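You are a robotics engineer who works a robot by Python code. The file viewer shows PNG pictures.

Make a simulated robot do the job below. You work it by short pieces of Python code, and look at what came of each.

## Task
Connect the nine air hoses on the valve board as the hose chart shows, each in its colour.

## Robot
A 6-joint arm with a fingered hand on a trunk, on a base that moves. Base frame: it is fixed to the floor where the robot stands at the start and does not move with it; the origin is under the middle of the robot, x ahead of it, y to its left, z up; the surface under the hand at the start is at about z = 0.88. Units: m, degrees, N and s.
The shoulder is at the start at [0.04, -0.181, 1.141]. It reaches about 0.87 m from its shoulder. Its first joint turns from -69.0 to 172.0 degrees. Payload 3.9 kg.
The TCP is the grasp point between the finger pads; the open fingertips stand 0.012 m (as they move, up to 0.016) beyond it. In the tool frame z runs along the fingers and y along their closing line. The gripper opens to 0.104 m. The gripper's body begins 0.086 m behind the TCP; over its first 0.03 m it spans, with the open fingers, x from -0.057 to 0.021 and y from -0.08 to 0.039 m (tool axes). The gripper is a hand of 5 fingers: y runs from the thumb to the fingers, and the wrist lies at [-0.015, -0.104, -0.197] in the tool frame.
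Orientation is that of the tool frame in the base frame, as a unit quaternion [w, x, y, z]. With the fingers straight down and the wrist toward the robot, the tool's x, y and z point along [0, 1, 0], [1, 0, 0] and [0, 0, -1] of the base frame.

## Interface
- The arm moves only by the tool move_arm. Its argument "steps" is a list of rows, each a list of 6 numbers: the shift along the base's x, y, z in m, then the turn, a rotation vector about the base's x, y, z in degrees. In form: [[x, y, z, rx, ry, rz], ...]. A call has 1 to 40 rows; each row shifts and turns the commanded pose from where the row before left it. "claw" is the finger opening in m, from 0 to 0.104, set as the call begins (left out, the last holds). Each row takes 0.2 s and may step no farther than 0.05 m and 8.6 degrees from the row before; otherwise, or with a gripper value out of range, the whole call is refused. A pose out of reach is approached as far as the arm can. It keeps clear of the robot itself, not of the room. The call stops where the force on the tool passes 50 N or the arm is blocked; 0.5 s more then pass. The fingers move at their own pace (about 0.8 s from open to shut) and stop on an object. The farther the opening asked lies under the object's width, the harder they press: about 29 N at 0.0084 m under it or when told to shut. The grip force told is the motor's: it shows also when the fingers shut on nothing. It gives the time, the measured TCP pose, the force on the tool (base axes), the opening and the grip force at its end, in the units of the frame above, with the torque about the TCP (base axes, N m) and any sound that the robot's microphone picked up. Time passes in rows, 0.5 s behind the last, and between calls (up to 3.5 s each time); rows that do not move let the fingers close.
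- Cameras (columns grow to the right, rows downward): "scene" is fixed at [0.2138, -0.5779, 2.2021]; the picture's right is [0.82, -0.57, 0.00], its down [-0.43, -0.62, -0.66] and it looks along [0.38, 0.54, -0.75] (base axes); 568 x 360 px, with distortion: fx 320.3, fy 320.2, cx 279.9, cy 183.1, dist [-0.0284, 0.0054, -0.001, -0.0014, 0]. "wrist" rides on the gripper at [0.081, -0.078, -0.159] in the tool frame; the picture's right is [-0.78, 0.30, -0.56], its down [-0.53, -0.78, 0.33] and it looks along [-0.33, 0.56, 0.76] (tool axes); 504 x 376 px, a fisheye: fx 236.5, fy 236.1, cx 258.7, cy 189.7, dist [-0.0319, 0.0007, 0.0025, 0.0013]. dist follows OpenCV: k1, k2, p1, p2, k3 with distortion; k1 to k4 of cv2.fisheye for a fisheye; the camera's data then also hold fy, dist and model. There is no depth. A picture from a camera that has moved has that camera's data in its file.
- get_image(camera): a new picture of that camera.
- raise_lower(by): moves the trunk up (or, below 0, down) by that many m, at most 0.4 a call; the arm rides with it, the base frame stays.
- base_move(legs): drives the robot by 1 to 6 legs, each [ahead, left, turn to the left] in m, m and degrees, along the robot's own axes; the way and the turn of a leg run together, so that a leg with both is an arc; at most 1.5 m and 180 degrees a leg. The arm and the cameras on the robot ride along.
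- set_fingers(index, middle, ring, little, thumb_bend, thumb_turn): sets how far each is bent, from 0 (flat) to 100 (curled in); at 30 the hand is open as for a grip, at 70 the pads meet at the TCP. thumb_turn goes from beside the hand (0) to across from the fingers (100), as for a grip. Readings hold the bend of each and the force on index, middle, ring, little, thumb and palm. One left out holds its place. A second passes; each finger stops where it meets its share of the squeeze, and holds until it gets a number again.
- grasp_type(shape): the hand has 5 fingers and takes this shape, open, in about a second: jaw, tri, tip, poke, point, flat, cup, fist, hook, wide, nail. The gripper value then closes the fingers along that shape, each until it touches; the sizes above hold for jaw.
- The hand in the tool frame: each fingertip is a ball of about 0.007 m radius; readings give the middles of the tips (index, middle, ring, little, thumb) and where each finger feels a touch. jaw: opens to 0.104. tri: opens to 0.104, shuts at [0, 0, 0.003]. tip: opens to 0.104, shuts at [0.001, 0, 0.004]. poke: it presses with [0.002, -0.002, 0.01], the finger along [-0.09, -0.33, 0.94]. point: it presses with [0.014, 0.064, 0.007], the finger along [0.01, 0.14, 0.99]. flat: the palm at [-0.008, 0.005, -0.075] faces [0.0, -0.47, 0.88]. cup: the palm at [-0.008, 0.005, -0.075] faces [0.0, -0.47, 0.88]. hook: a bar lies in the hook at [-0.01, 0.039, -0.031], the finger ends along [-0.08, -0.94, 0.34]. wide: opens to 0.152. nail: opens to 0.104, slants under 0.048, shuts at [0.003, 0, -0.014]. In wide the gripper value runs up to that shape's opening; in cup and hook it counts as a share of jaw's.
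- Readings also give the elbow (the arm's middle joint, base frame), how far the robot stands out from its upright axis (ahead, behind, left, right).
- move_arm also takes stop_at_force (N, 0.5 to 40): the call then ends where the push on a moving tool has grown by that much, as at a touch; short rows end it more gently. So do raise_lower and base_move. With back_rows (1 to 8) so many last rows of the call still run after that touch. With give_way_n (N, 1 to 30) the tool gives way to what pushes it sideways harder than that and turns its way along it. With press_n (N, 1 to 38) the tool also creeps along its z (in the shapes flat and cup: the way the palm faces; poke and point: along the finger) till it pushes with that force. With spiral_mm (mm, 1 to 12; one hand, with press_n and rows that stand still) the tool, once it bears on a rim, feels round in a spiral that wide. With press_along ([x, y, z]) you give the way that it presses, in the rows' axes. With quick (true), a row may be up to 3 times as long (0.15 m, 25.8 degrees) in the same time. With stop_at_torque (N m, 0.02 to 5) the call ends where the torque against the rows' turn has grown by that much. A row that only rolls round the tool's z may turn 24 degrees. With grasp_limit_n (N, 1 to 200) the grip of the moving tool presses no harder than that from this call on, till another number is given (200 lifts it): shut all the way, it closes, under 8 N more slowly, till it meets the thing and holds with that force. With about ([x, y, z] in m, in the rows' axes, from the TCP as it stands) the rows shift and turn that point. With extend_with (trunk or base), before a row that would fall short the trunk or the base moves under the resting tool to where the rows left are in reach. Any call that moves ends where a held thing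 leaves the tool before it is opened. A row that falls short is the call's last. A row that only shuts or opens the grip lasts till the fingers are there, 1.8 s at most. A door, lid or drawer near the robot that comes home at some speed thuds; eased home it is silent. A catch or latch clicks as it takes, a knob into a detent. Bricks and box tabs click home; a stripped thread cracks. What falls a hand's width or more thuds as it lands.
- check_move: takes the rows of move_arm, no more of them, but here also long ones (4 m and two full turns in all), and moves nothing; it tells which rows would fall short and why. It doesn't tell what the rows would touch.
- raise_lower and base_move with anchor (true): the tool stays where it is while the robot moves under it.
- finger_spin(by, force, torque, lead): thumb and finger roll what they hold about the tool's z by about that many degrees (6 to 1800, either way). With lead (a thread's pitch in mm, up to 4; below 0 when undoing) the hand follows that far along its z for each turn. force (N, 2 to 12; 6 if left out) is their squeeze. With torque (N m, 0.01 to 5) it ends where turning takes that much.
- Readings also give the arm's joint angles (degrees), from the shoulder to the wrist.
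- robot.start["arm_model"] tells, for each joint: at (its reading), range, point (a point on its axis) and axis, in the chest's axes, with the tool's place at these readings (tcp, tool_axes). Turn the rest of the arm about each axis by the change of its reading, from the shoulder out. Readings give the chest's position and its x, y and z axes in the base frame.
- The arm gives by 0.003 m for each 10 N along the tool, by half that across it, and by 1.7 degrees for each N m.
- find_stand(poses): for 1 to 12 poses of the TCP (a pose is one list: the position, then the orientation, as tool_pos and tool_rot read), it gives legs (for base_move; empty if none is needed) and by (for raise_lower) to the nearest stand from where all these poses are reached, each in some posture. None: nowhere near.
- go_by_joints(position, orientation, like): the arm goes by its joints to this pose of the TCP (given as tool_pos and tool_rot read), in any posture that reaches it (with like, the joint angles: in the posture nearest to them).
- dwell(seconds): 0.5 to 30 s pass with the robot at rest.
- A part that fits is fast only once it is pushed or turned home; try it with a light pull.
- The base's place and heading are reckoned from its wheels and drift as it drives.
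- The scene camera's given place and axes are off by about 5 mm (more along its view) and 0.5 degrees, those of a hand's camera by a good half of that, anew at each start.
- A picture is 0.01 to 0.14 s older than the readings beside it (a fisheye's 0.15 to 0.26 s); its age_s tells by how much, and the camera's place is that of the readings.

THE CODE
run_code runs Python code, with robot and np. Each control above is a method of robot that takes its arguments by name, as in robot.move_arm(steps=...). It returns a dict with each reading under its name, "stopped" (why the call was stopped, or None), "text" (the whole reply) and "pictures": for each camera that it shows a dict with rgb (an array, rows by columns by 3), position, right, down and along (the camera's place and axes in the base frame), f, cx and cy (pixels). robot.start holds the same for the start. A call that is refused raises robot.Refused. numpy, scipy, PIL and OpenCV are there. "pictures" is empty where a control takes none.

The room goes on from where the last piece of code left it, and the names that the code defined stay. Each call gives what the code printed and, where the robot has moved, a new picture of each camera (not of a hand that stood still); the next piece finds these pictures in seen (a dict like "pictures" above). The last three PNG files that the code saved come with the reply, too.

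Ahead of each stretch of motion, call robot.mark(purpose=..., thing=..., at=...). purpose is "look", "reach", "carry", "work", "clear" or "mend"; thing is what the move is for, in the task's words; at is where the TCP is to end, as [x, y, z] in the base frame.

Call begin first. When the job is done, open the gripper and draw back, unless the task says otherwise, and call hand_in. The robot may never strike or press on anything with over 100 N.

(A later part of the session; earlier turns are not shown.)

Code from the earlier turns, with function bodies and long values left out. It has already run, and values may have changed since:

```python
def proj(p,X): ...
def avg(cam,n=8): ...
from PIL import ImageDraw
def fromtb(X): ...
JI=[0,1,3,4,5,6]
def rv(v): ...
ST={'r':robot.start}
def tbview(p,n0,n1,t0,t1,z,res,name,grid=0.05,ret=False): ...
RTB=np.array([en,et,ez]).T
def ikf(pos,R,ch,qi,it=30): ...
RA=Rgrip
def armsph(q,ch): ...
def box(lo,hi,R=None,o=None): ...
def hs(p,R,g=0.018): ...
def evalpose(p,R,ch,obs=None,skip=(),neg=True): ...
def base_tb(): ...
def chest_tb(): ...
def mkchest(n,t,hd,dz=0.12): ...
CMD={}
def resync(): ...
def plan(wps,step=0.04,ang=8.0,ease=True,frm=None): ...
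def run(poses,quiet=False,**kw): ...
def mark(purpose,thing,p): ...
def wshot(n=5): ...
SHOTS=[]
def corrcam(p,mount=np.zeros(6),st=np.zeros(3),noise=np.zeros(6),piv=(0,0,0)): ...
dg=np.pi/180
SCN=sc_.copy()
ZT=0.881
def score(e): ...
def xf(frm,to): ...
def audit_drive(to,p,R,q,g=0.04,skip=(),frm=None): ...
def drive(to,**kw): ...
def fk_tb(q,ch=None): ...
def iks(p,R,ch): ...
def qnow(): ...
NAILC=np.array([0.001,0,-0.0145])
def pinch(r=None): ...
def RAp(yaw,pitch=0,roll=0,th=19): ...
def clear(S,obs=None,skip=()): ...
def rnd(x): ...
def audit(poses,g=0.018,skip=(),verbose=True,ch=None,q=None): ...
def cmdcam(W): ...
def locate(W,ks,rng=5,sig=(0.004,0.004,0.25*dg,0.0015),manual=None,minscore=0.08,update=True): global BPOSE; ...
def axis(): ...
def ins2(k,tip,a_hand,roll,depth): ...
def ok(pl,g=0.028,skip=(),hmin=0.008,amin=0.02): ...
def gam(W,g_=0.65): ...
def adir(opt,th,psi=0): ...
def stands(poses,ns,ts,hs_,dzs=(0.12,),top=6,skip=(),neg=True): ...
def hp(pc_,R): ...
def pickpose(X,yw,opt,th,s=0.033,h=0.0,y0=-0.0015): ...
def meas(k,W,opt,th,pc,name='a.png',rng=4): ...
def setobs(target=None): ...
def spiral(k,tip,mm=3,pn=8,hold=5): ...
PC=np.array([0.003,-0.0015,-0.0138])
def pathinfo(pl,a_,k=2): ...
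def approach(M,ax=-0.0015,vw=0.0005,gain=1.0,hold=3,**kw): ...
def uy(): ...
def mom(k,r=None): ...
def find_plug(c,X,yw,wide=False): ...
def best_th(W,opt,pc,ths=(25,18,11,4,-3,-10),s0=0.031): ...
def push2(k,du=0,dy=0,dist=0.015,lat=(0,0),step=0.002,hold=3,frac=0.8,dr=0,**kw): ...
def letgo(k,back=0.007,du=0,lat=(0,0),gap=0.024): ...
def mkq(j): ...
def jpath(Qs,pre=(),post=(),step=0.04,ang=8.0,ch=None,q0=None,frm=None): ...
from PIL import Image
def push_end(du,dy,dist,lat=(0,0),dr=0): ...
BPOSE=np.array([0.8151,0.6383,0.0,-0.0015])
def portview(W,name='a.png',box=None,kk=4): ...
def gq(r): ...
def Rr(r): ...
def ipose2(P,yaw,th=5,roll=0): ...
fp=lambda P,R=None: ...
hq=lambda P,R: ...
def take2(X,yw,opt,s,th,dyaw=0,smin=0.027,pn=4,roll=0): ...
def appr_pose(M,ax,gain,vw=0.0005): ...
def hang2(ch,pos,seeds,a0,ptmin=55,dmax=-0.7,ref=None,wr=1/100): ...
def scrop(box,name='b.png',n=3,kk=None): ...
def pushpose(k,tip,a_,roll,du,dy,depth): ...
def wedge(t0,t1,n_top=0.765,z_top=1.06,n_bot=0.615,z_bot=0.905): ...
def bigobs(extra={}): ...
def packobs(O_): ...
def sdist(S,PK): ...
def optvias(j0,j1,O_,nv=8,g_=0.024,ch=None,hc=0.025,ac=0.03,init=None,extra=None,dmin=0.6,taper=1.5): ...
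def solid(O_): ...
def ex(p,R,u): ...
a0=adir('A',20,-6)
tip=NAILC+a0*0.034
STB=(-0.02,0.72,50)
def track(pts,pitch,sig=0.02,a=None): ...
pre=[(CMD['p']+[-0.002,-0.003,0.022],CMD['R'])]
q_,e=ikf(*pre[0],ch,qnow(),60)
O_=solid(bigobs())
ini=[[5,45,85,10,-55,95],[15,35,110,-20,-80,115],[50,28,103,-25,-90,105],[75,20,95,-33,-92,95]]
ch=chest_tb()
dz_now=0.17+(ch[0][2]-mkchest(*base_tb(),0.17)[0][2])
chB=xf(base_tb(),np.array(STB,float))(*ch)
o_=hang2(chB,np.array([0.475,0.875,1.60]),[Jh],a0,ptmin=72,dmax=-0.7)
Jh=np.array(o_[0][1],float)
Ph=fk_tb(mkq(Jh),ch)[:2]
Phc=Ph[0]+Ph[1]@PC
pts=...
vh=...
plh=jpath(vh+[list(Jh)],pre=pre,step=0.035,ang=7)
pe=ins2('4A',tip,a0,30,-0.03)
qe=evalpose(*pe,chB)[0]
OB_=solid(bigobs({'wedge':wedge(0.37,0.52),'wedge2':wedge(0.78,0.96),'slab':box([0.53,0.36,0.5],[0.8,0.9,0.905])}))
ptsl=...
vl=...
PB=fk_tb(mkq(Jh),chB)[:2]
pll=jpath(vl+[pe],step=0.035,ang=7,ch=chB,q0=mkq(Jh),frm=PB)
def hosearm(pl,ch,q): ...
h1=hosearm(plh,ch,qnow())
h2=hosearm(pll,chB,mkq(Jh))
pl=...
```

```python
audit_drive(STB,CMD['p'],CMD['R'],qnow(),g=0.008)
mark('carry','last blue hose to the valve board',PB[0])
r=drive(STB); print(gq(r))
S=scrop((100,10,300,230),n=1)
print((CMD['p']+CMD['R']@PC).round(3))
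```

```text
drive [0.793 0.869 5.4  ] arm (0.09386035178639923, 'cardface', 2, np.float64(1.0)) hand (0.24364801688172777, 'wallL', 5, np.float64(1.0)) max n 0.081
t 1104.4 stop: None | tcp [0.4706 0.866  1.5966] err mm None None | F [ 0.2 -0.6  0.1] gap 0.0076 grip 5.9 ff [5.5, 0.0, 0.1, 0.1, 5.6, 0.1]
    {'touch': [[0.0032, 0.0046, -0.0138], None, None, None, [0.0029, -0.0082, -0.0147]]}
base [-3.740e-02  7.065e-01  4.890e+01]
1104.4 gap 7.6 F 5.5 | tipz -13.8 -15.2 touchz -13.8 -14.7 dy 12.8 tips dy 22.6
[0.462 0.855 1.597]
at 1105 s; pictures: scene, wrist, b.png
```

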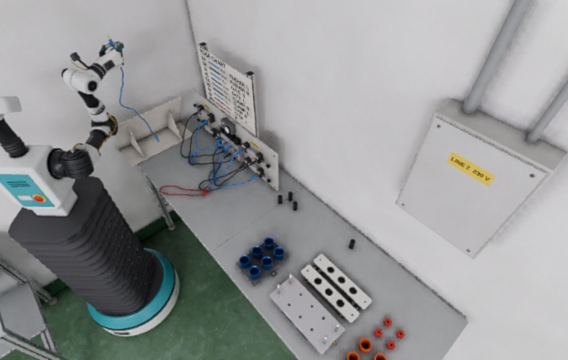

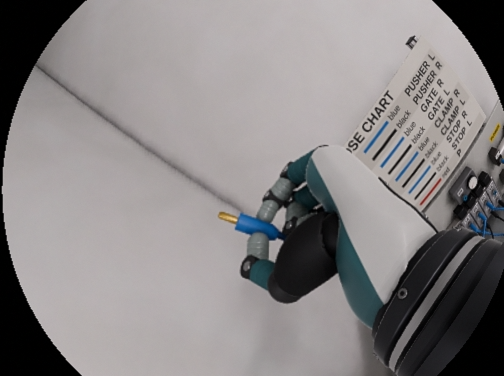

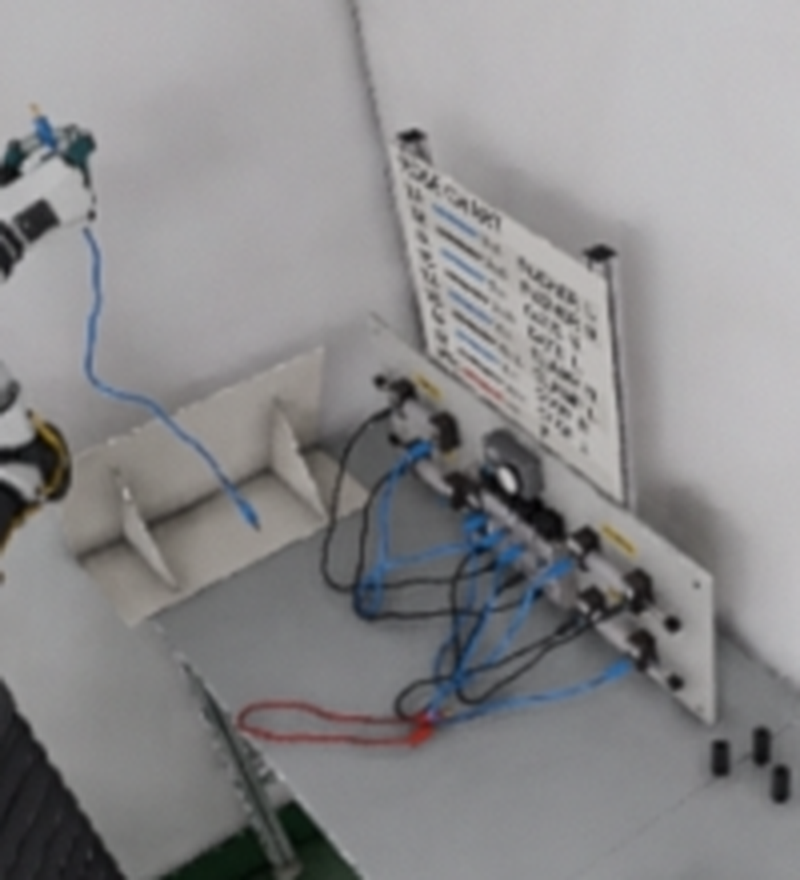

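```python
S=avg('scene',1); Sc=corrcam(S,SCN); Pc=CMD['p']+CMD['R']@PC
im=np.clip(S['rgb'],0,255).astype(np.uint8); I=Image.fromarray(im).crop((100,20,200,170)).resize((700,1050),Image.LANCZOS); d_=ImageDraw.Draw(I)
for z in np.arange(1.0,1.61,0.05):
    u,v=proj(Sc,fromtb([[Pc[0],Pc[1],z]]))[0]; u=(u-100+.5)*7; v=(v-20+.5)*7; d_.ellipse([u-2,v-2,u+2,v+2],fill='red'); d_.text((u+5,v),'%.2f'%z,fill='red')
I.save('b.png')
W=wshot(2); portview(W,'a.png')
ch=chest_tb()
for d in (-0.03,0.018): e=evalpose(*ins2('4A',tip,a0,30,d),ch); print(e[0][JI].round(0),round(e[1]))
print(gq(ST['r']))
```

```text
(379, 131, 504, 313) 5
[ 22.  56.  68.  38. -91. 135.] 24
[ 48.  47.  36.  19. -83. 118.] 32
1104.4 gap 7.6 F 5.5 | tipz -13.8 -15.2 touchz -13.8 -14.7 dy 12.8 tips dy 22.6
at 1110 s; pictures: b.png, a.png
```

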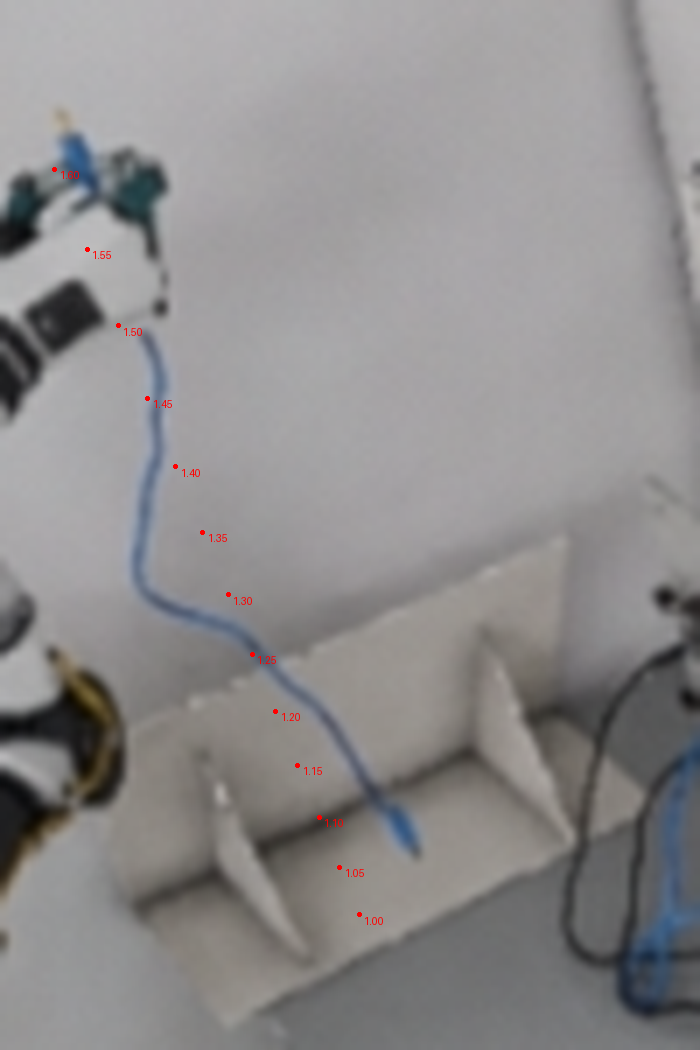

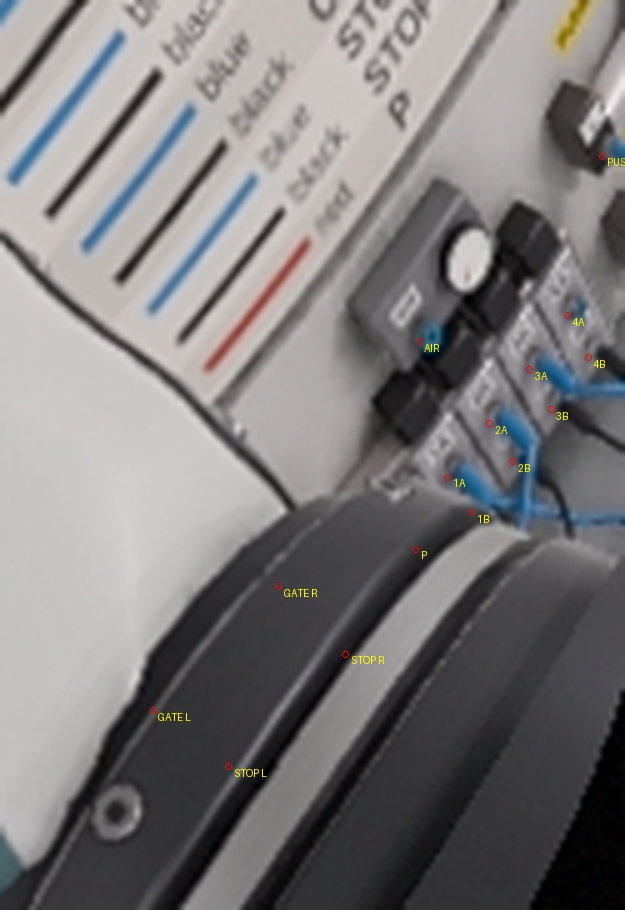

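```python
BP0=BPOSE.copy(); c=locate(W,['AIR','4A'],rng=14,sig=(0.01,0.01,0.3*dg,0.001)); print((BPOSE-BP0).round(4))
if np.abs(BPOSE-BP0)[:2].max()>0.02: BPOSE=BP0
setobs('4A')
pe=ins2('4A',tip,a0,30,-0.035); qe=evalpose(*pe,ch)[0]
OB_=solid(bigobs({'wedge':wedge(0.37,0.51),'wedge2':wedge(0.78,0.96),'slab':box([0.53,0.36,0.5],[0.8,0.9,0.905])}))
ptsl=[Pc,[0.44,0.895,1.445],[0.505,0.82,1.355],[0.585,0.725,1.255],[0.655,0.645,1.15],[0.705,0.59,1.055],pe[0]+pe[1]@PC]
vl=optvias(qnow()[JI],qe[JI],OB_,nv=12,ch=ch,init=vl,g_=0.008,hc=0.03,ac=0.04,taper=2.5,extra=track(ptsl,[70,68,65,58,42,20,0],sig=0.012),dmin=0.6)
pl=jpath(vl+[pe],step=0.03,ang=7); g_=ok(pl,0.008); pathinfo(pl,a0,3)
if g_:
    mark('carry','blue hose to 4A',pe[0])
    r=run(pl,hold=1); print(gq(r))
    W=wshot(5); c=locate(W,['4A','P','AIR'],rng=10,sig=(0.008,0.008,0.4*dg,0.0015)); setobs('4A')
    th=best_th(W,'A',pinch(),ths=(24,18,12,6,0),s0=0.034)
    M=meas('4A',W,'A',th+2,pinch())
    pa=appr_pose(M,-0.001,1.0); print(rnd(clear(hs(*pa,0.008))), rnd(clear(hs(pa[0]+axis()*0.017,pa[1],0.008))))
    S=avg('scene',2); tbview(gam(corrcam(S,SCN),0.8),0.35,0.85,0.35,1.0,ZT+0.004,0.0007,'b.png')
```

```text
board [ 7.9800e-01  6.5350e-01  1.4709e+00 -3.0000e-04] shift mm [-7.9 -6.2  0.4] res px {'AIR': 0.4, '4A': 0.5}
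[-0.0079 -0.0062  0.0003  0.0004]
cost 22.8 [[67, -9, 130, -30, -97, 81], [55, -11, 133, -35, -101, 89], [40, -2, 132, -44, -99, 107], [23, 19, 126, -43, -98, 125], [8, 39, 117, -30, -100, 140], [4, 52, 104, -1, -100, 146]]
rows 30 ikerr 0.000 jump 8 margin (11, 4, [59, -11, 133, -31, -100, 85]) arm (0.1, 'cardface', 2, 2) hand (0.02, 'hose 3A', 5, 29) end [15, 60, 74, 44, -90, 139]
[0.459 0.86  1.581] yaw 110 pitch 75 | [0.456 0.88  1.497] yaw 76 pitch 73 | [0.478 0.871 1.416] yaw 39 pitch 67 | [0.511 0.821 1.355] yaw 17 pitch 63 | [0.549 0.767 1.3  ] yaw 14 pitch 61 | [0.591 0.718 1.244] yaw 21 pitch 56 | [0.633 0.672 1.184] yaw 24 pitch 47 | [0.676 0.63  1.121] yaw 19 pitch 34 | [0.709 0.594 1.056] yaw 11 pitch 18 | [0.728 0.571 1.006] yaw 4 pitch 5 | [0.734 0.563 0.989] yaw 1 pitch 0 | 
t 1121.4 stop: None | tcp [0.7342 0.5705 0.9747] err mm [-0.9  1.  -1.4] [-0.1  0.   0.4] | F [ 0.4 -0.1  0. ] gap 0.0073 grip 6.4 ff [6.9, 0.0, 0.0, 0.0, 6.8, 0.0]
    {'touch': [[0.003, 0.0047, -0.0136], None, None, None, [0.0036, -0.0085, -0.015]]}
1121.4 gap 7.3 F 6.9 | tipz -14.4 -15.2 touchz -13.6 -15.0 dy 13.2 tips dy 22.9
board [ 8.0110e-01  6.5440e-01  1.3394e+00 -3.0000e-04] shift mm [3.1 0.9 0.1] res px {'4A': 0.0, 'P': 0.0}
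  th 24 psi 4.0 off [ 0.4 -0.7] s 34.7 score 6256 tip [34.8 -0.1  0.2]
  th 18 psi 2.8 off [ 0.4 -1.3] s 33.9 score 6399 tip [35.4 -1.6 -3.4]
  th 12 psi -1.6 off [ 0.4 -0.7] s 34.2 score 6745 tip [36.7 -3.6 -6.8]
  th 6 psi -4.6 off [ 0.2 -0.9] s 34.3 score 6782 tip [ 37.2  -5.5 -10.6]
  th 0 psi -7.9 off [ 0.2 -0.6] s 35.3 score 6704 tip [ 38.2  -7.4 -14.1]
theta 7.5
  th 9.54962879259266 psi -2.8 off [ 0.4 -0.9] s 34.1 score 6768 tip [36.8 -4.4 -8.3]
  collar 0.30 shift [-0.1  0.  -0. ] | tip-mouth ax -36.0 lat -2.7 view -5.7 l [-0.02  0.99  0.13] v [-0.    0.13 -0.99] plug dir [ 0.986 -0.116  0.124]
(0.006, 'hose PUSHER L', 3) (0.001, 'chart', 20)
at 1121 s; pictures: scene, wrist, a.png, b.png
```

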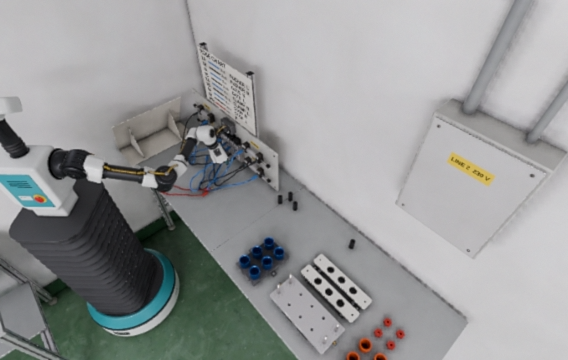

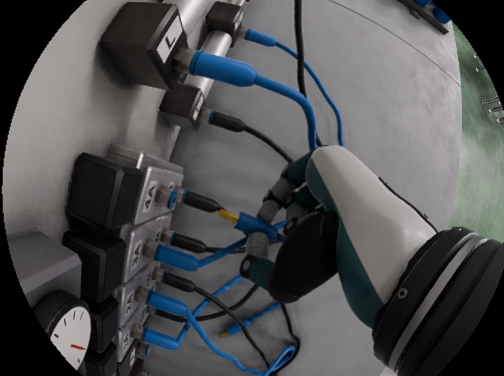

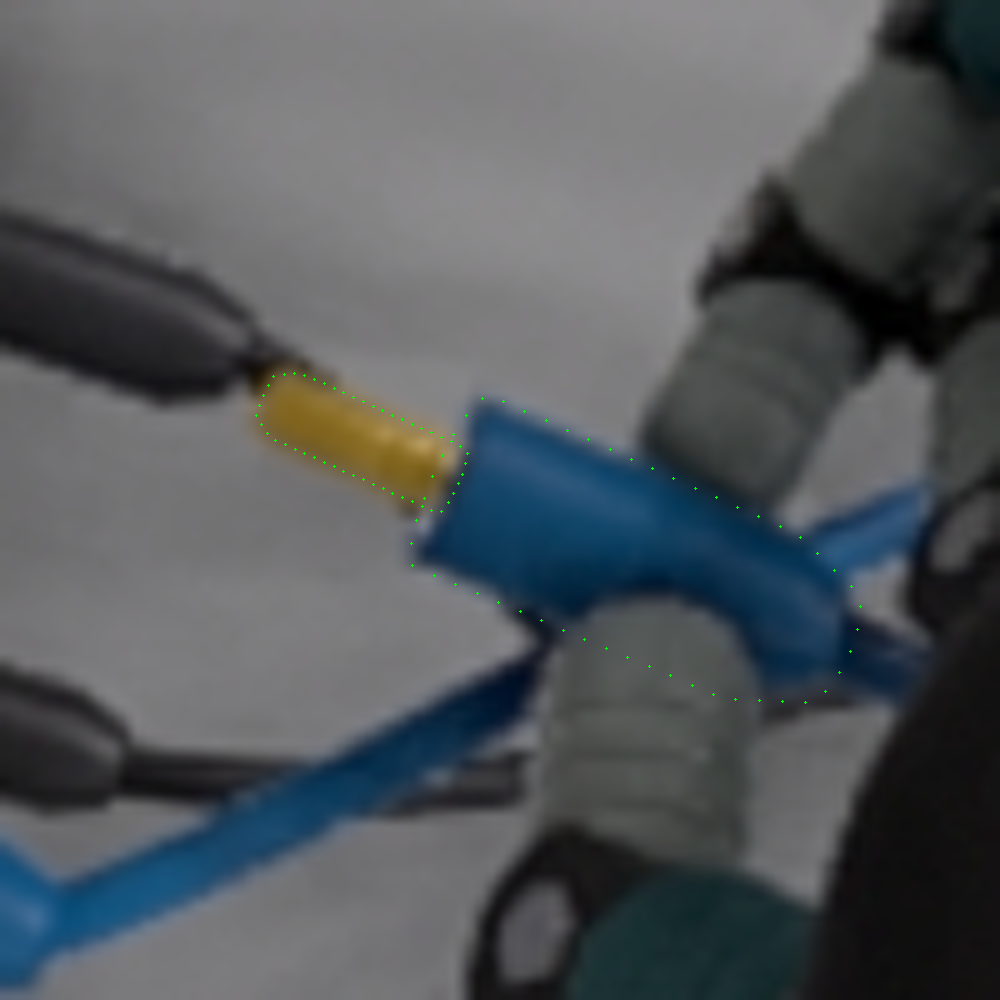

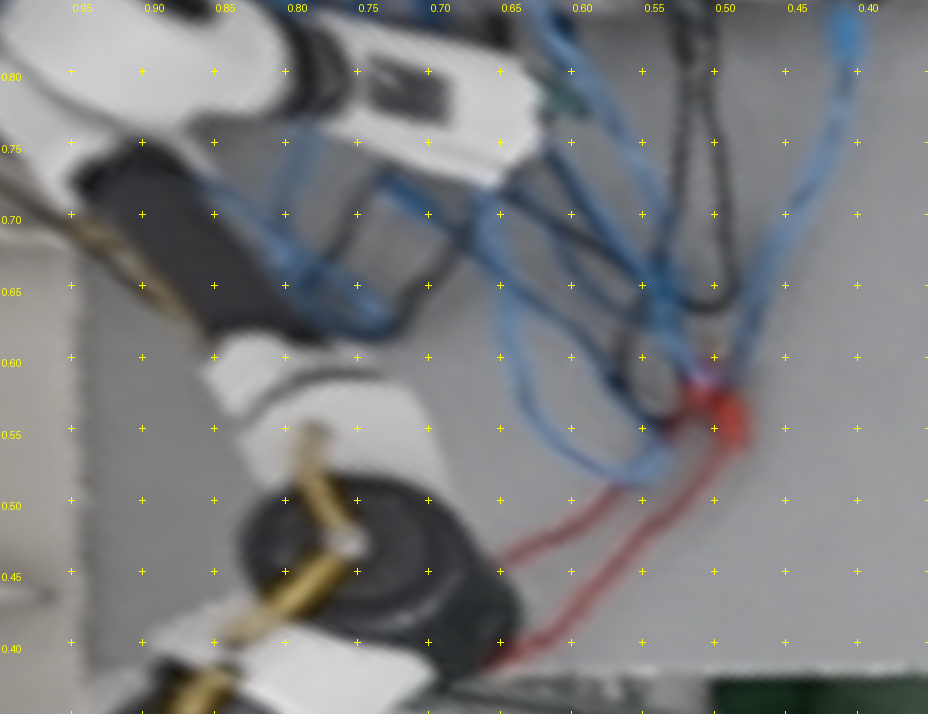

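```python
pa=appr_pose(M,-0.001,0.85); print(rnd(clear(hs(*pa,0.008))), rnd(clear(hs(pa[0]+axis()*0.011,pa[1],0.008),skip=('hose PUSHER L',))), evalpose(pa[0]+axis()*0.02,pa[1],chest_tb())[0][JI].round(0))
mark('work','blue hose into 4A',pa[0]+axis()*0.016)
r=approach(M,ax=-0.001,gain=0.85,hold=1,grasp_limit_n=24,claw=0); print(gq(r))
W=wshot(4); th=best_th(W,'A',pinch(),ths=(18,12,6,0),s0=0.034); M=meas('4A',W,'A',th+2,pinch(),rng=3,name='b.png')
```

```text
Traceback (most recent call last):
  File "code523", line 1, in <module>
    pa=appr_pose(M,-0.001,0.85); print(rnd(clear(hs(*pa,0.008))), rnd(clear(hs(pa[0]+axis()*0.011,pa[1],0.008),skip=('hose PUSHER L',))), evalpose(pa[0]+axis()*0.02,pa[1],chest_tb())[0][JI].round(0))
                                                                                                                                          ~~~~~~~~~~~~~~~~~~~~~~~~~~~~~~~~~~~~~~~~~~~~^^^
TypeError: 'NoneType' object is not subscriptable
at 1121 s; pictures: none, as the robot has not moved
```

```python
b=base_tb()
for dn in (0,0.02,0.03,0.04):
    ch=xf(b,b+[dn,0,0])(*chest_tb()); out=[]
    for d,dy in ((0,0),(0.011,0),(0.013,11),(0.026,15)):
        p,R=pa; P0=p+R@pinch()+axis()*d; y_=R[:,1]; R2=rv(y_*dy)@R; e=evalpose(P0-R2@pinch(),R2,ch); out.append(None if e is None else (int(e[0][3]),round(e[1])))
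    print(dn,out)
u_,y_=uy(); print(u_.round(2),y_.round(2),pa[1][:,1].round(2))
```

```text
0 [(45, 23), (33, 27), (56, 29), (53, 33)]
0.02 [(58, 20), (51, 21), (66, 28), (64, 31)]
0.03 [(64, 20), (58, 20), (71, 28), (69, 30)]
0.04 [(69, 20), (63, 20), (75, 28), (73, 30)]
[-0.01  0.53 -0.85] [ 0.02 -0.85 -0.53] [-0.04 -0.85 -0.52]
at 1121 s; pictures: none, as the robot has not moved
```

```python
print(rnd(clear(hs(*pa,0.008))), rnd(clear(hs(pa[0]+axis()*0.011,pa[1],0.008),skip=('hose PUSHER L',))))
mark('work','blue hose into 4A',pa[0]+axis()*0.016)
r=approach(M,ax=-0.001,gain=0.85,hold=1,grasp_limit_n=24,claw=0); print(gq(r))
W=wshot(4); th=best_th(W,'A',pinch(),ths=(18,12,6,0),s0=0.034); M=meas('4A',W,'A',th+2,pinch(),rng=3,name='b.png')
```

```text
(0.007, 'hose PUSHER L', 3) (0.007, 'plug PUSHER L', 3)
t 1123.4 stop: None | tcp [0.7651 0.5717 0.9728] err mm [-2.2  1.6 -0.7] [ 0.3 -0.1 -0.3] | F [-0.6 -0.2  0.5] gap 0.007 grip 10.4 ff [10.1, 0.1, 0.0, 0.0, 10.0, 0.1]
    {'touch': [[0.0043, 0.0056, -0.0141], None, None, None, [0.0039, -0.0077, -0.0153]]}
1123.4 gap 7.0 F 10.1 | tipz -14.0 -15.2 touchz -14.1 -15.3 dy 13.3 tips dy 22.4
  th 18 psi -3.9 off [-0.1 -0.5] s 32.9 score 5546 tip [35.3 -3.8 -4.7]
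  th 12 psi -3.2 off [ 0.6 -1.3] s 33.1 score 5942 tip [36.2 -4.2 -7.2]
  th 6 psi -6.4 off [ 0.7 -0.9] s 33.8 score 6049 tip [ 37.3  -5.7 -10.5]
  th 0 psi -9.3 off [ 0.4 -1. ] s 34.7 score 6040 tip [ 38.2  -7.7 -14.3]
theta 6.2
  th 8.167563442493915 psi -5.6 off [ 0.8 -1. ] s 33.6 score 6011 tip [37.  -5.3 -9.2]
  collar 0.14 shift [-1.6  0.4  0.2] | tip-mouth ax -0.1 lat 0.5 view -0.3 l [-0.02  0.99  0.11] v [-0.    0.11 -0.99] plug dir [0.997 0.03  0.066]
at 1123 s; pictures: scene, wrist, b.png
```

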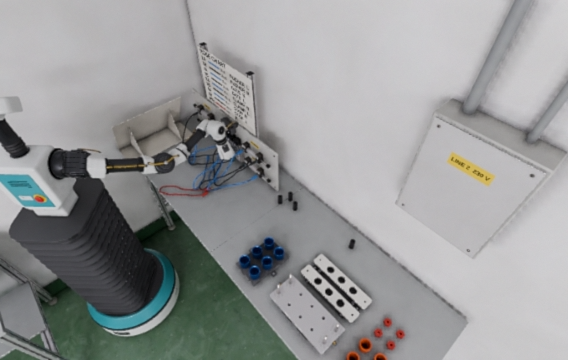

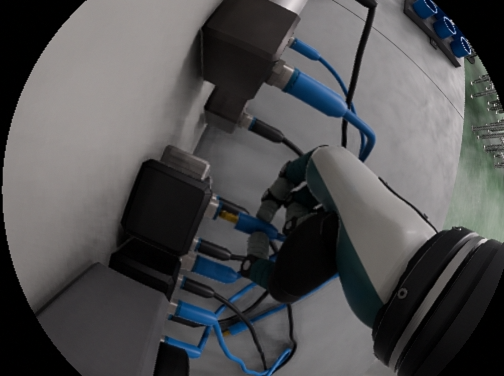

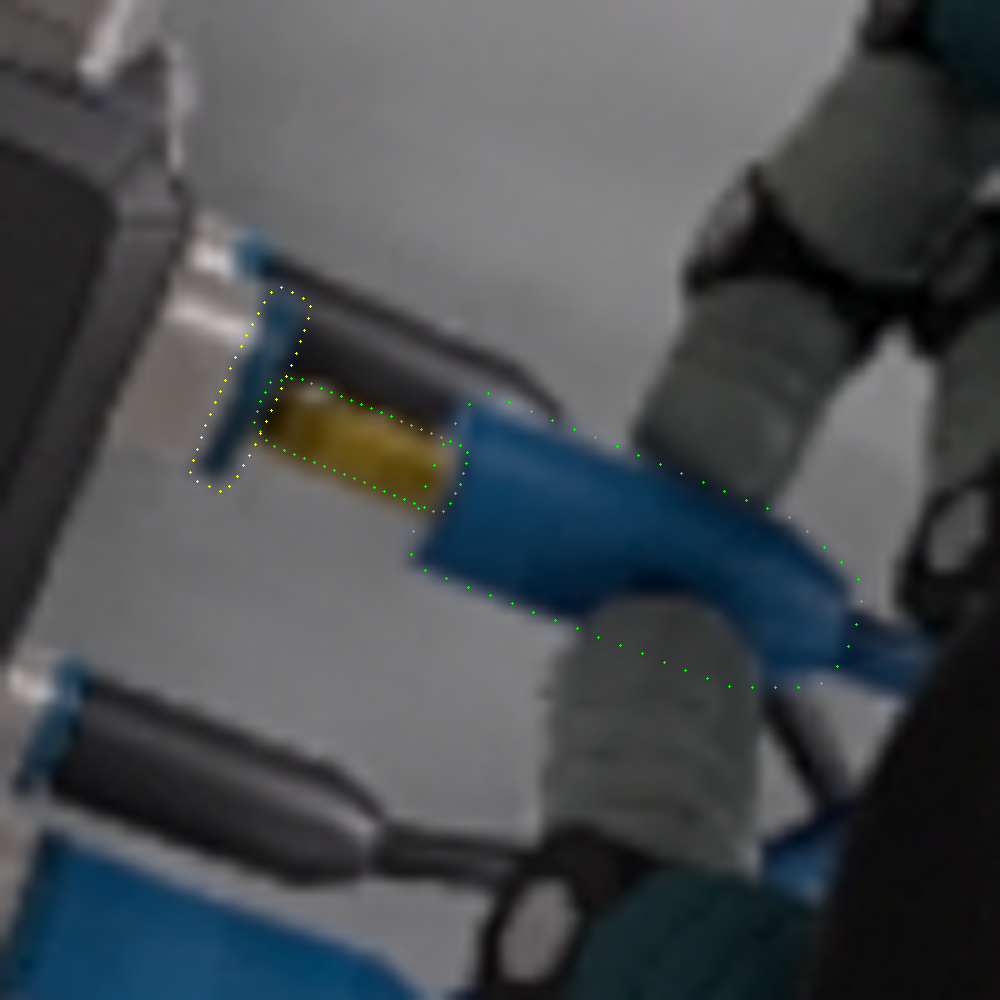

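```python
r=spiral('4A',M['tip'],mm=3); print(gq(r)); mom('4A')
W=wshot(3)
Image.fromarray(np.clip(gam(W,0.7)['rgb'],0,255).astype(np.uint8)).crop((190,170,300,280)).resize((990,990),Image.LANCZOS).save('a.png')
for du,dy in ((7,4),(8,8),(8,12)):
    H=hs(*push_end(du,dy,0.011),0.008); e=evalpose(*push_end(du,dy,0.016),chest_tb()); print(du,dy,rnd(clear(H[[20]])),rnd(clear(H[:20],skip=('hose PUSHER L',))),None if e is None else int(e[0][3]))
```

```text
t 1131.1 stop: stopped in row 5: it sank and bears again, or is held from two sides; the commanded pose is now the measured o | tcp [0.781  0.5719 0.974 ] err mm [14.4  1.3  0.7] [ 0.8 -1.3 -1. ] | F [-6.3  0.2  0.4] gap 0.0068 grip 24.1 ff [21.4, 0.0, 0.0, 0.0, 22.6, 0.1]
    {'mean force': [-3.5, -0.51, -0.11], 'touch': [[0.0043, 0.006, -0.0145], None, None, None, [0.0034, -0.0074, -0.0148]], 'the tool went since the first touch': [0.0106, 0.0017, 0.0009]}
depth [-1.7  0.9  0.6] -> [12.3  1.   2. ] [0.0037, 0.0092, -0.014] [0.0014, -0.0117, -0.0161]
1131.1 gap 6.8 F 21.4 | tipz -14.0 -16.1 touchz -14.5 -14.8 dy 13.4 tips dy 20.9
  M u 0.020 y -0.018 | F ax -3.5 u 0.1 y 0.1 idx [0.0037, 0.0092, -0.014] thb [0.0014, -0.0117, -0.0161]
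7 4 (0.004, 'chart', 0) (0.01, 'plug PUSHER L', 3) None
8 8 (0.015, 'chart', 0) (0.012, 'plug PUSHER L', 3) 22
8 12 (0.027, 'chart', 0) (0.012, 'plug 3A', 5) 38
at 1131 s; pictures: scene, wrist, a.png
```

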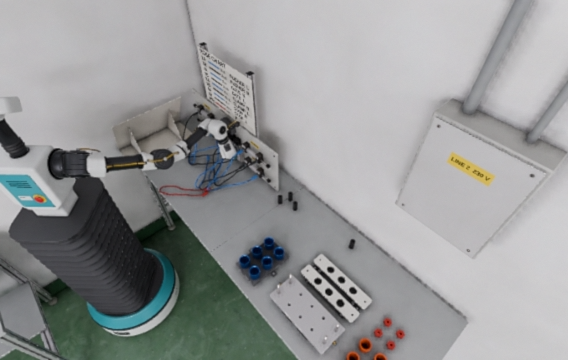

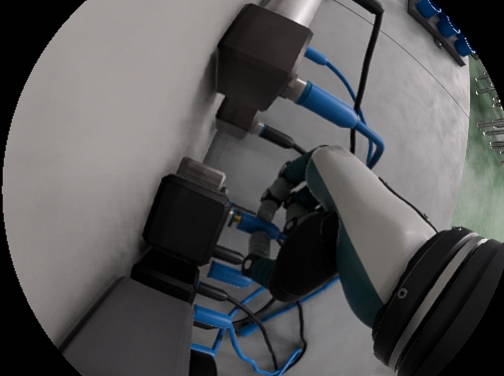

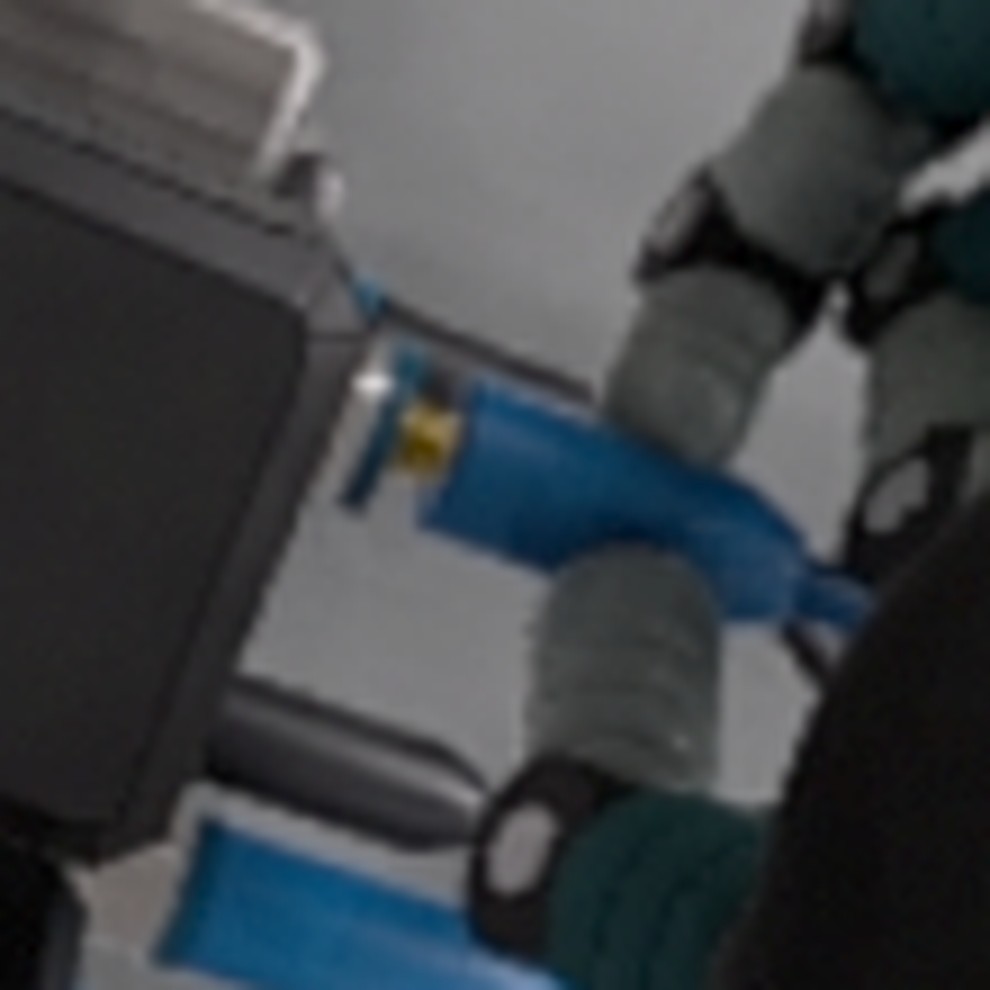

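```python
r=push2('4A',3,10,0.001,hold=0,claw=0,grasp_limit_n=24)
if not r['stopped']:
    e=evalpose(*push_end(6,4,0.015),chest_tb()); print(e[0][JI].round(0))
    r=push2('4A',6,4,0.015,lat=(-0.0012,-0.0025),claw=0,grasp_limit_n=28); print(gq(r), r.get('heard'))
W=wshot(4)
Image.fromarray(np.clip(gam(W,0.7)['rgb'],0,255).astype(np.uint8)).crop((190,170,300,280)).resize((990,990),Image.LANCZOS).save('a.png')
```

```text
t 1132.0 stop: None | tcp [0.7831 0.5724 0.9746] err mm [-1.4  0.6  0.5] [0. 0. 0.] | F [-7.1  1.4  0.4] gap 0.0066 grip 24.3 ff [22.0, 0.1, 0.0, 0.1, 25.2, 0.0]
    {'touch': [[0.0027, 0.0052, -0.0137], None, None, None, [0.0046, -0.0075, -0.0145]]}
  M u 0.014 y 0.103 | F ax -7.1 u 0.5 y -1.5 idx [0.0037, 0.0092, -0.014] thb [0.0019, -0.0123, -0.0159]
[ 45.  47.  40.  20. -84. 129.]
t 1134.3 stop: None | tcp [0.795  0.5709 0.9775] err mm [-5.3 -2.4  1. ] [0. 0. 0.] | F [-16.8  -0.9  -1.4] gap 0.007 grip 28.0 ff [27.4, 0.0, 0.0, 0.0, 26.4, 0.0]
    {'mean force': [-17.21, -2.14, -1.58], 'touch': [[0.0031, 0.0055, -0.0142], None, None, None, [-0.0006, -0.0059, -0.014]], 'heard': 'snap'}
  M u -0.028 y 0.015 | F ax -17.3 u 1.4 y 0.7 idx [0.0039, 0.0111, -0.0143] thb [-0.0034, -0.0107, -0.016]
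1134.3 gap 7.0 F 27.4 | tipz -14.3 -16.0 touchz -14.2 -14.0 dy 11.4 tips dy 21.8 snap
at 1134 s; pictures: scene, wrist, a.png
```

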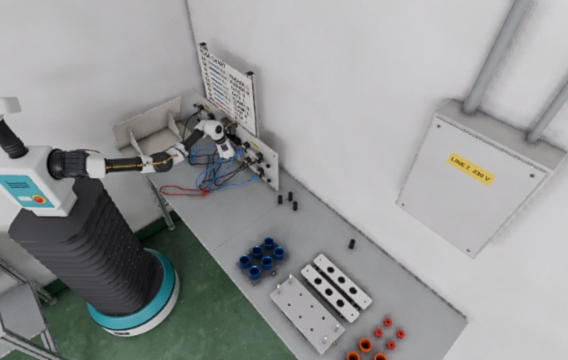

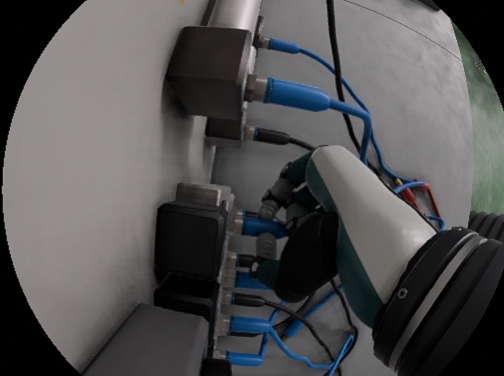

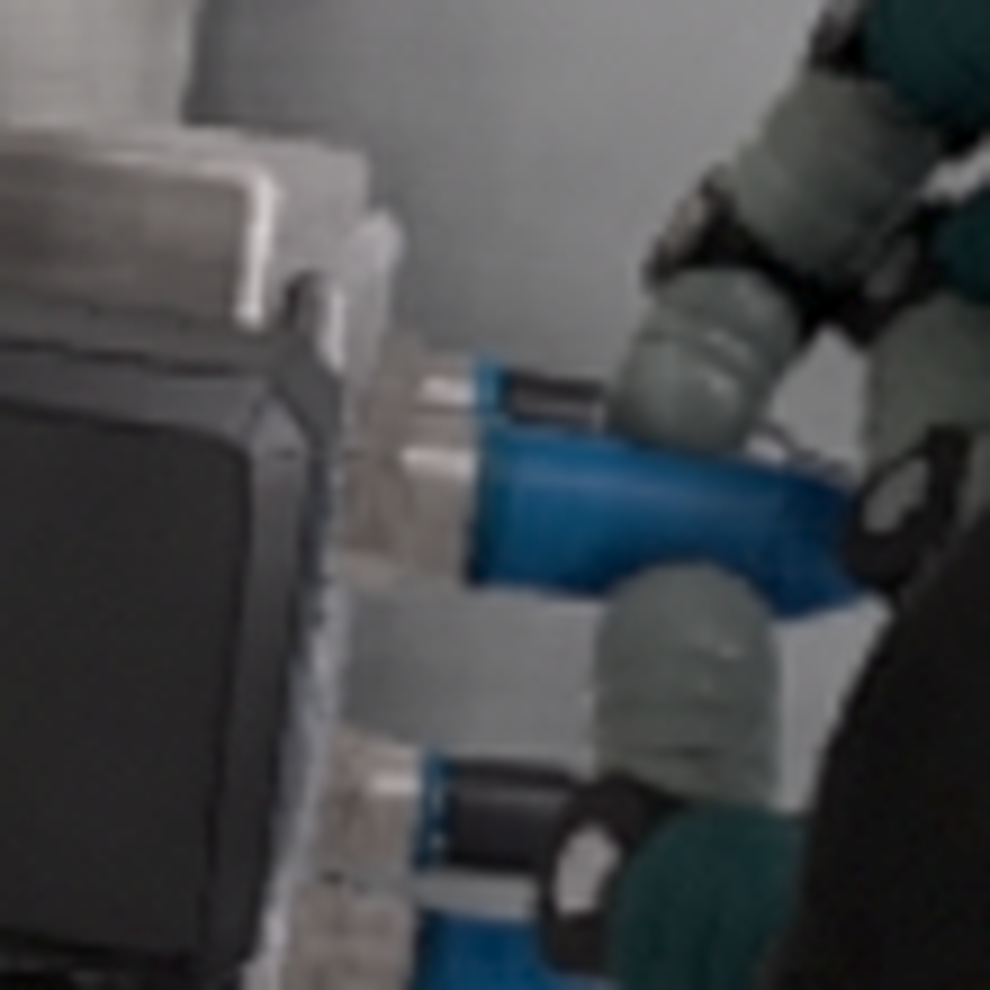

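```python
r=letgo('4A',0.007,5,lat=(0.0005,0.003),gap=0.023); resync()
W=wshot(5); c=cmdcam(W); print((c['position']@RTB).round(3))
tbview(gam(c,0.6),0.55,0.80,0.60,0.85,ZT+0.007,0.00025,'a.png',grid=0.05)
X,yw,sc=find_plug(c,np.array([0.70,0.72,ZT+0.007]),55,wide=True)
Wb=SHOTS[-5]; cb=cmdcam(Wb); print((cb['position']@RTB).round(3))
tbview(gam(cb,0.6),0.55,0.80,0.60,0.85,ZT+0.007,0.00025,'b.png',grid=0.05)
```

```text
t 1137.5 stop: None | tcp [0.7919 0.5721 0.9759] err mm [-1.7  0.7  1.3] [0. 0. 0.] | F [-0.9 -0.   2. ] gap 0.0231 grip 0.0 ff [0.1, 1.9, 0.0, 0.1, 0.0, 0.0]
    {'mean force': [-0.31, -0.59, 0.49], 'touch': [None, [-0.0099, 0.0025, -0.024], None, None, None]}
[0.802 0.537 1.165]
plug [0.7096 0.7199 0.888 ] yaw 62.8 score 3204
[0.765 0.54  1.163]
at 1138 s; pictures: scene, wrist, a.png, b.png
```

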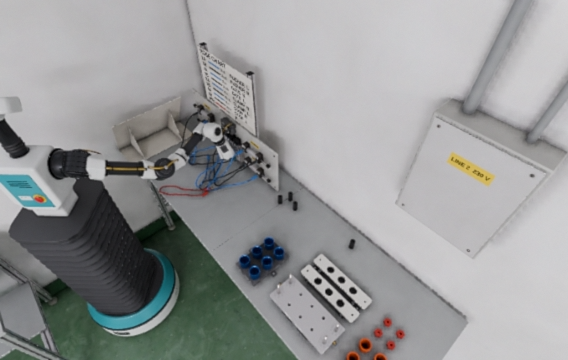

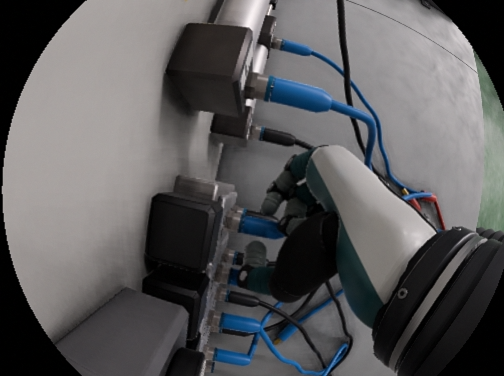

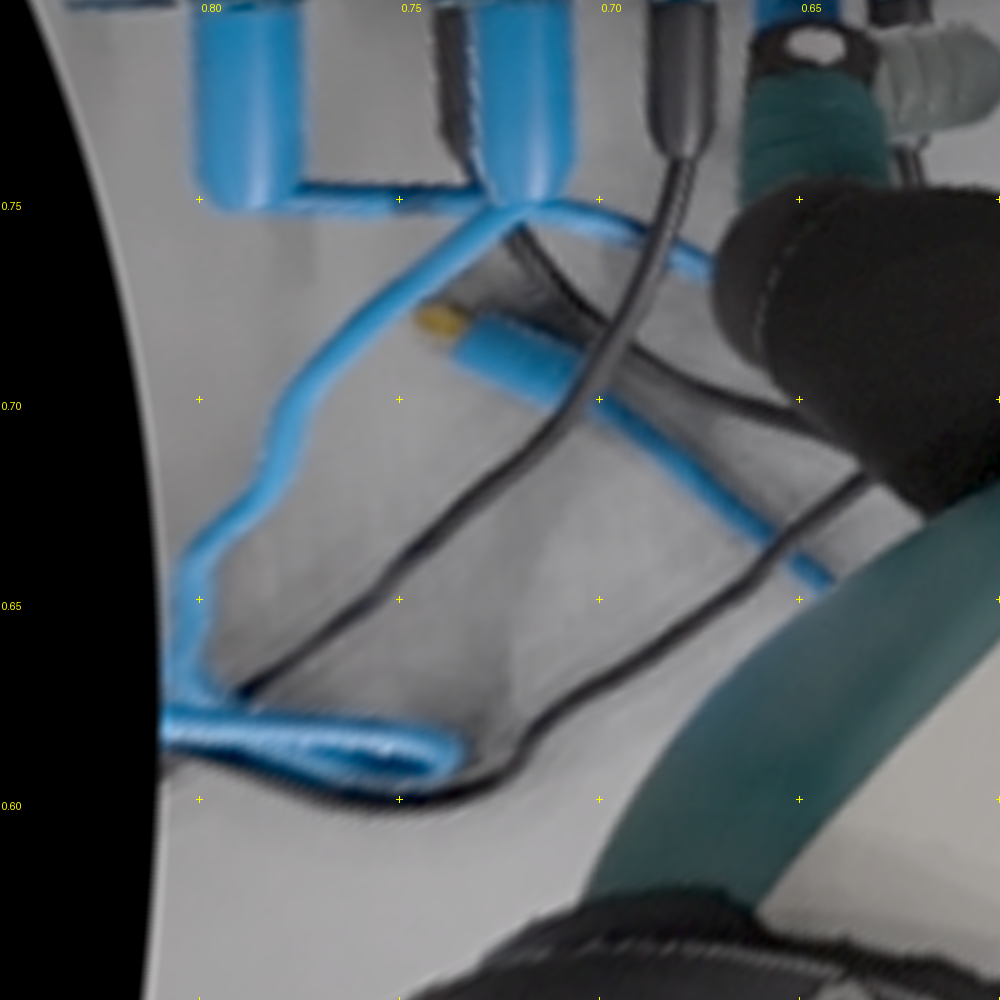

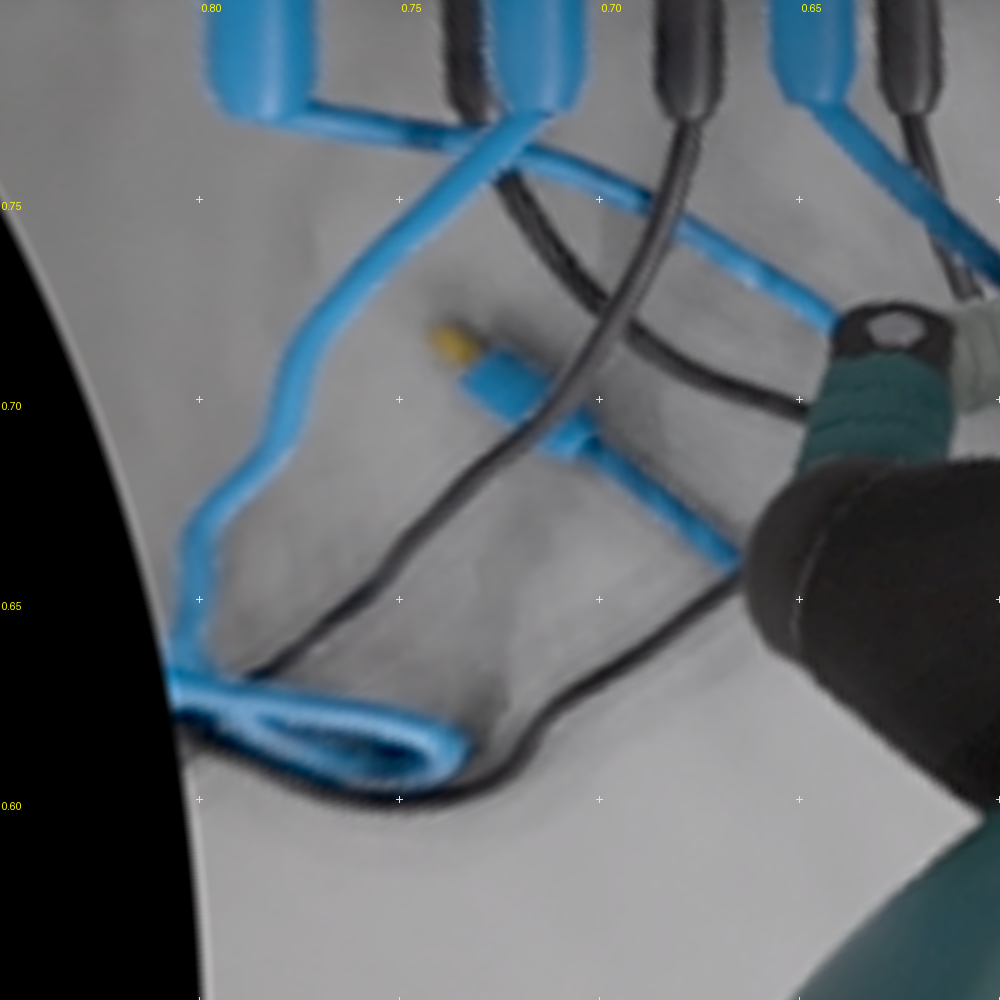

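```python
setobs('STOP R')
for roll in (40,45,50,55,60,65,70):
    out=[]
    for th,psi,d in ((17,-8,-0.012),(17,-8,0.018),(12,-10,0.012)):
        a_=adir('A',th,psi); p,R=ins2('STOP R',NAILC+a_*0.032,a_,roll,d); out.append(rnd(clear(hs(p,R,0.008))))
    print(roll,out)
a_=adir('A',17,-8); tip=NAILC+a_*0.032
poses=[pickpose(X,yw,'A',23),ins2('STOP R',tip,a_,52,-0.03),ins2('STOP R',tip,a_,52,0.018)]
print([(lambda e:None if e is None else (e[0][JI].round(0).tolist(),score(e)))(evalpose(p,R,chest_tb())) for p,R in poses])
res=stands(poses,(0.0,0.03,0.06),(0.70,0.74,0.78),(30,40,49),dzs=(0.16,),top=6)
print(rnd(clear(hs(*poses[0],0.024),skip=('table',))))
```

```text
40 [(0.0, 'hose GATE R', 7), (-0.008, 'hose GATE R', 18), (-0.005, 'plug GATE R', 18)]
45 [(0.006, 'hose GATE R', 7), (0.001, 'hose GATE R', 18), (-0.003, 'board', 20)]
50 [(0.013, 'hose GATE R', 7), (0.008, 'board', 20), (-0.003, 'board', 20)]
55 [(0.015, 'sol', 20), (0.007, 'board', 20), (-0.004, 'board', 20)]
60 [(0.005, 'reg', 20), (0.0, 'sol', 20), (-0.004, 'sol', 20)]
65 [(-0.003, 'reg', 20), (-0.01, 'sol', 20), (-0.015, 'sol', 20)]
70 [(-0.004, 'sol', 20), (-0.022, 'sol', 20), (-0.026, 'sol', 20)]
[([12.0, 33.0, 75.0, 1.0, -58.0, 85.0], 41), ([46.0, 29.0, 46.0, 29.0, -82.0, 135.0], 26), None]
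(24, [33, 24, 24], (0.03, 0.7, 49, 0.16))
(23, [45, 28, 23], (0.0, 0.78, 49, 0.16))
(23, [39, 23, 24], (0.03, 0.74, 49, 0.16))
(23, [33, 23, 26], (0.03, 0.78, 40, 0.16))
(22, [47, 22, 24], (0.03, 0.78, 49, 0.16))
(22, [23, 22, 24], (0.06, 0.7, 40, 0.16))
(0.002, 'hose 1B', 2)
at 1138 s; pictures: none, as the robot has not moved
```

```python
to=(0.02,0.75,49); ch=chest_tb()
Rh=RA(63,23,0); ph=np.array([0.668,0.675,0.962])-Rh@NAILC
p0_,R0_=xf(np.array(to,float),base_tb())(ph,Rh)
Rc=CMD['R']; pc0=CMD['p']
pre=[(pc0-Rc[:,2]*0.016-axis()*0.008,Rc),(pc0-Rc[:,2]*0.032-axis()*0.035+[0,0.012,0.004],Rc)]
mid=hp([0.685,0.60,1.005],RAp(25,0,12,23))
print([len(iks(*x,ch)) for x in (mid,(p0_,R0_))])
pl=jpath([mid,(p0_,R0_)],pre=pre,step=0.03,ang=7.5); g_=ok(pl,0.024,skip=('plug 4A','hose 4A','hose PUSHER L'),hmin=0.004); pathinfo(pl,adir('A',24),2)
audit_drive(to,p0_,R0_,ST['qend'],g=0.024)
if g_:
    mark('reach','blue hose plug for STOP R',ph)
    r=run(pl)
    if not r['stopped']:
        r=drive(to)
        W=wshot(5); c=locate(W,['STOP R','P','AIR'],rng=10,sig=(0.008,0.008,0.4*dg,0.0015)); setobs('STOP R'); print((c['position']@RTB).round(3))
        X,yw,sc=find_plug(c,X,yw,wide=True)
        tbview(gam(c,0.6),0.58,0.86,0.62,0.90,ZT+0.007,0.00028,'a.png',grid=0.05)
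        S=avg('scene',2); tbview(gam(corrcam(S,SCN),0.8),0.35,0.85,0.35,1.0,ZT+0.004,0.0007,'b.png')
```

```text
[2, 0]
Traceback (most recent call last):
  File "code530", line 8, in <module>
    pl=jpath([mid,(p0_,R0_)],pre=pre,step=0.03,ang=7.5); g_=ok(pl,0.024,skip=('plug 4A','hose 4A','hose PUSHER L'),hmin=0.004); pathinfo(pl,adir('A',24),2)
  File "code297", line 7, in jpath
    c=iks(*x,ch); assert c,'no ik'; c=[y for y in c if margin(y)>-3] or c; Q.append(min(c,key=lambda y:np.abs(y-Q[-1]).sum())); last=x
                         ^
AssertionError: no ik
at 1138 s; pictures: none, as the robot has not moved
```

```python
ph=np.array([0.668,0.678,0.945])-Rh@NAILC
mid=hp([0.705,0.615,1.005],RAp(25,0,12,23))
print([len(iks(*x,ch)) for x in (mid,(ph,Rh))])
pl=jpath([mid,(ph,Rh)],pre=pre,step=0.03,ang=7.5); g_=ok(pl,0.024,skip=('plug 4A','hose 4A','hose PUSHER L'),hmin=0.004); pathinfo(pl,adir('A',24),2)
if g_:
    mark('reach','blue hose plug for STOP R',ph)
    r=run(pl,hold=1)
    W=wshot(5); c=locate(W,['STOP R','P','AIR'],rng=6); setobs('STOP R'); print((c['position']@RTB).round(3))
    X,yw,sc=find_plug(c,X,yw,wide=True)
    tbview(gam(c,0.6),0.58,0.86,0.62,0.90,ZT+0.007,0.00028,'a.png',grid=0.05)
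    S=avg('scene',2); tbview(gam(corrcam(S,SCN),0.8),0.35,0.85,0.35,1.0,ZT+0.004,0.0007,'b.png')
```

```text
[2, 2]
rows 14 ikerr 0.000 jump 13 margin (24, 7, [7, 55, 92, 23, -91, 122]) arm (0.095, 'gauge', 7, 0) hand (0.014, 'plug PUSHER L', 3, 0) end [-5, 48, 98, 11, -67, 97]
[0.777 0.559 0.999] yaw -7 pitch -2 | [0.736 0.568 1.017] yaw -4 pitch -1 | [0.725 0.588 1.015] yaw 8 pitch 0 | [0.712 0.608 1.009] yaw 20 pitch 0 | [0.697 0.627 0.996] yaw 33 pitch -2 | [0.686 0.651 0.974] yaw 46 pitch -2 | [0.671 0.676 0.95 ] yaw 60 pitch -1 | [0.668 0.681 0.945] yaw 63 pitch -1 | 
t 1141.7 stop: None | tcp [0.6733 0.6809 0.9302] err mm [ 3.1 -1.3 -1.1] [ 0.3 -0.1  0.2] | F [0.8 0.  0.1] gap 0.0226 grip 0.2 ff [0.0, 0.0, 0.0, 0.0, 0.0, 0.0]
board [ 0.8     0.6556  1.405  -0.0033] shift mm [-1.1  1.2 -3.1] res px {'STOP R': 0.4, 'P': 0.3}
[0.608 0.727 1.107]
plug [0.7053 0.7202 0.888 ] yaw 64.7 score 4319
at 1142 s; pictures: scene, wrist, a.png, b.png
```

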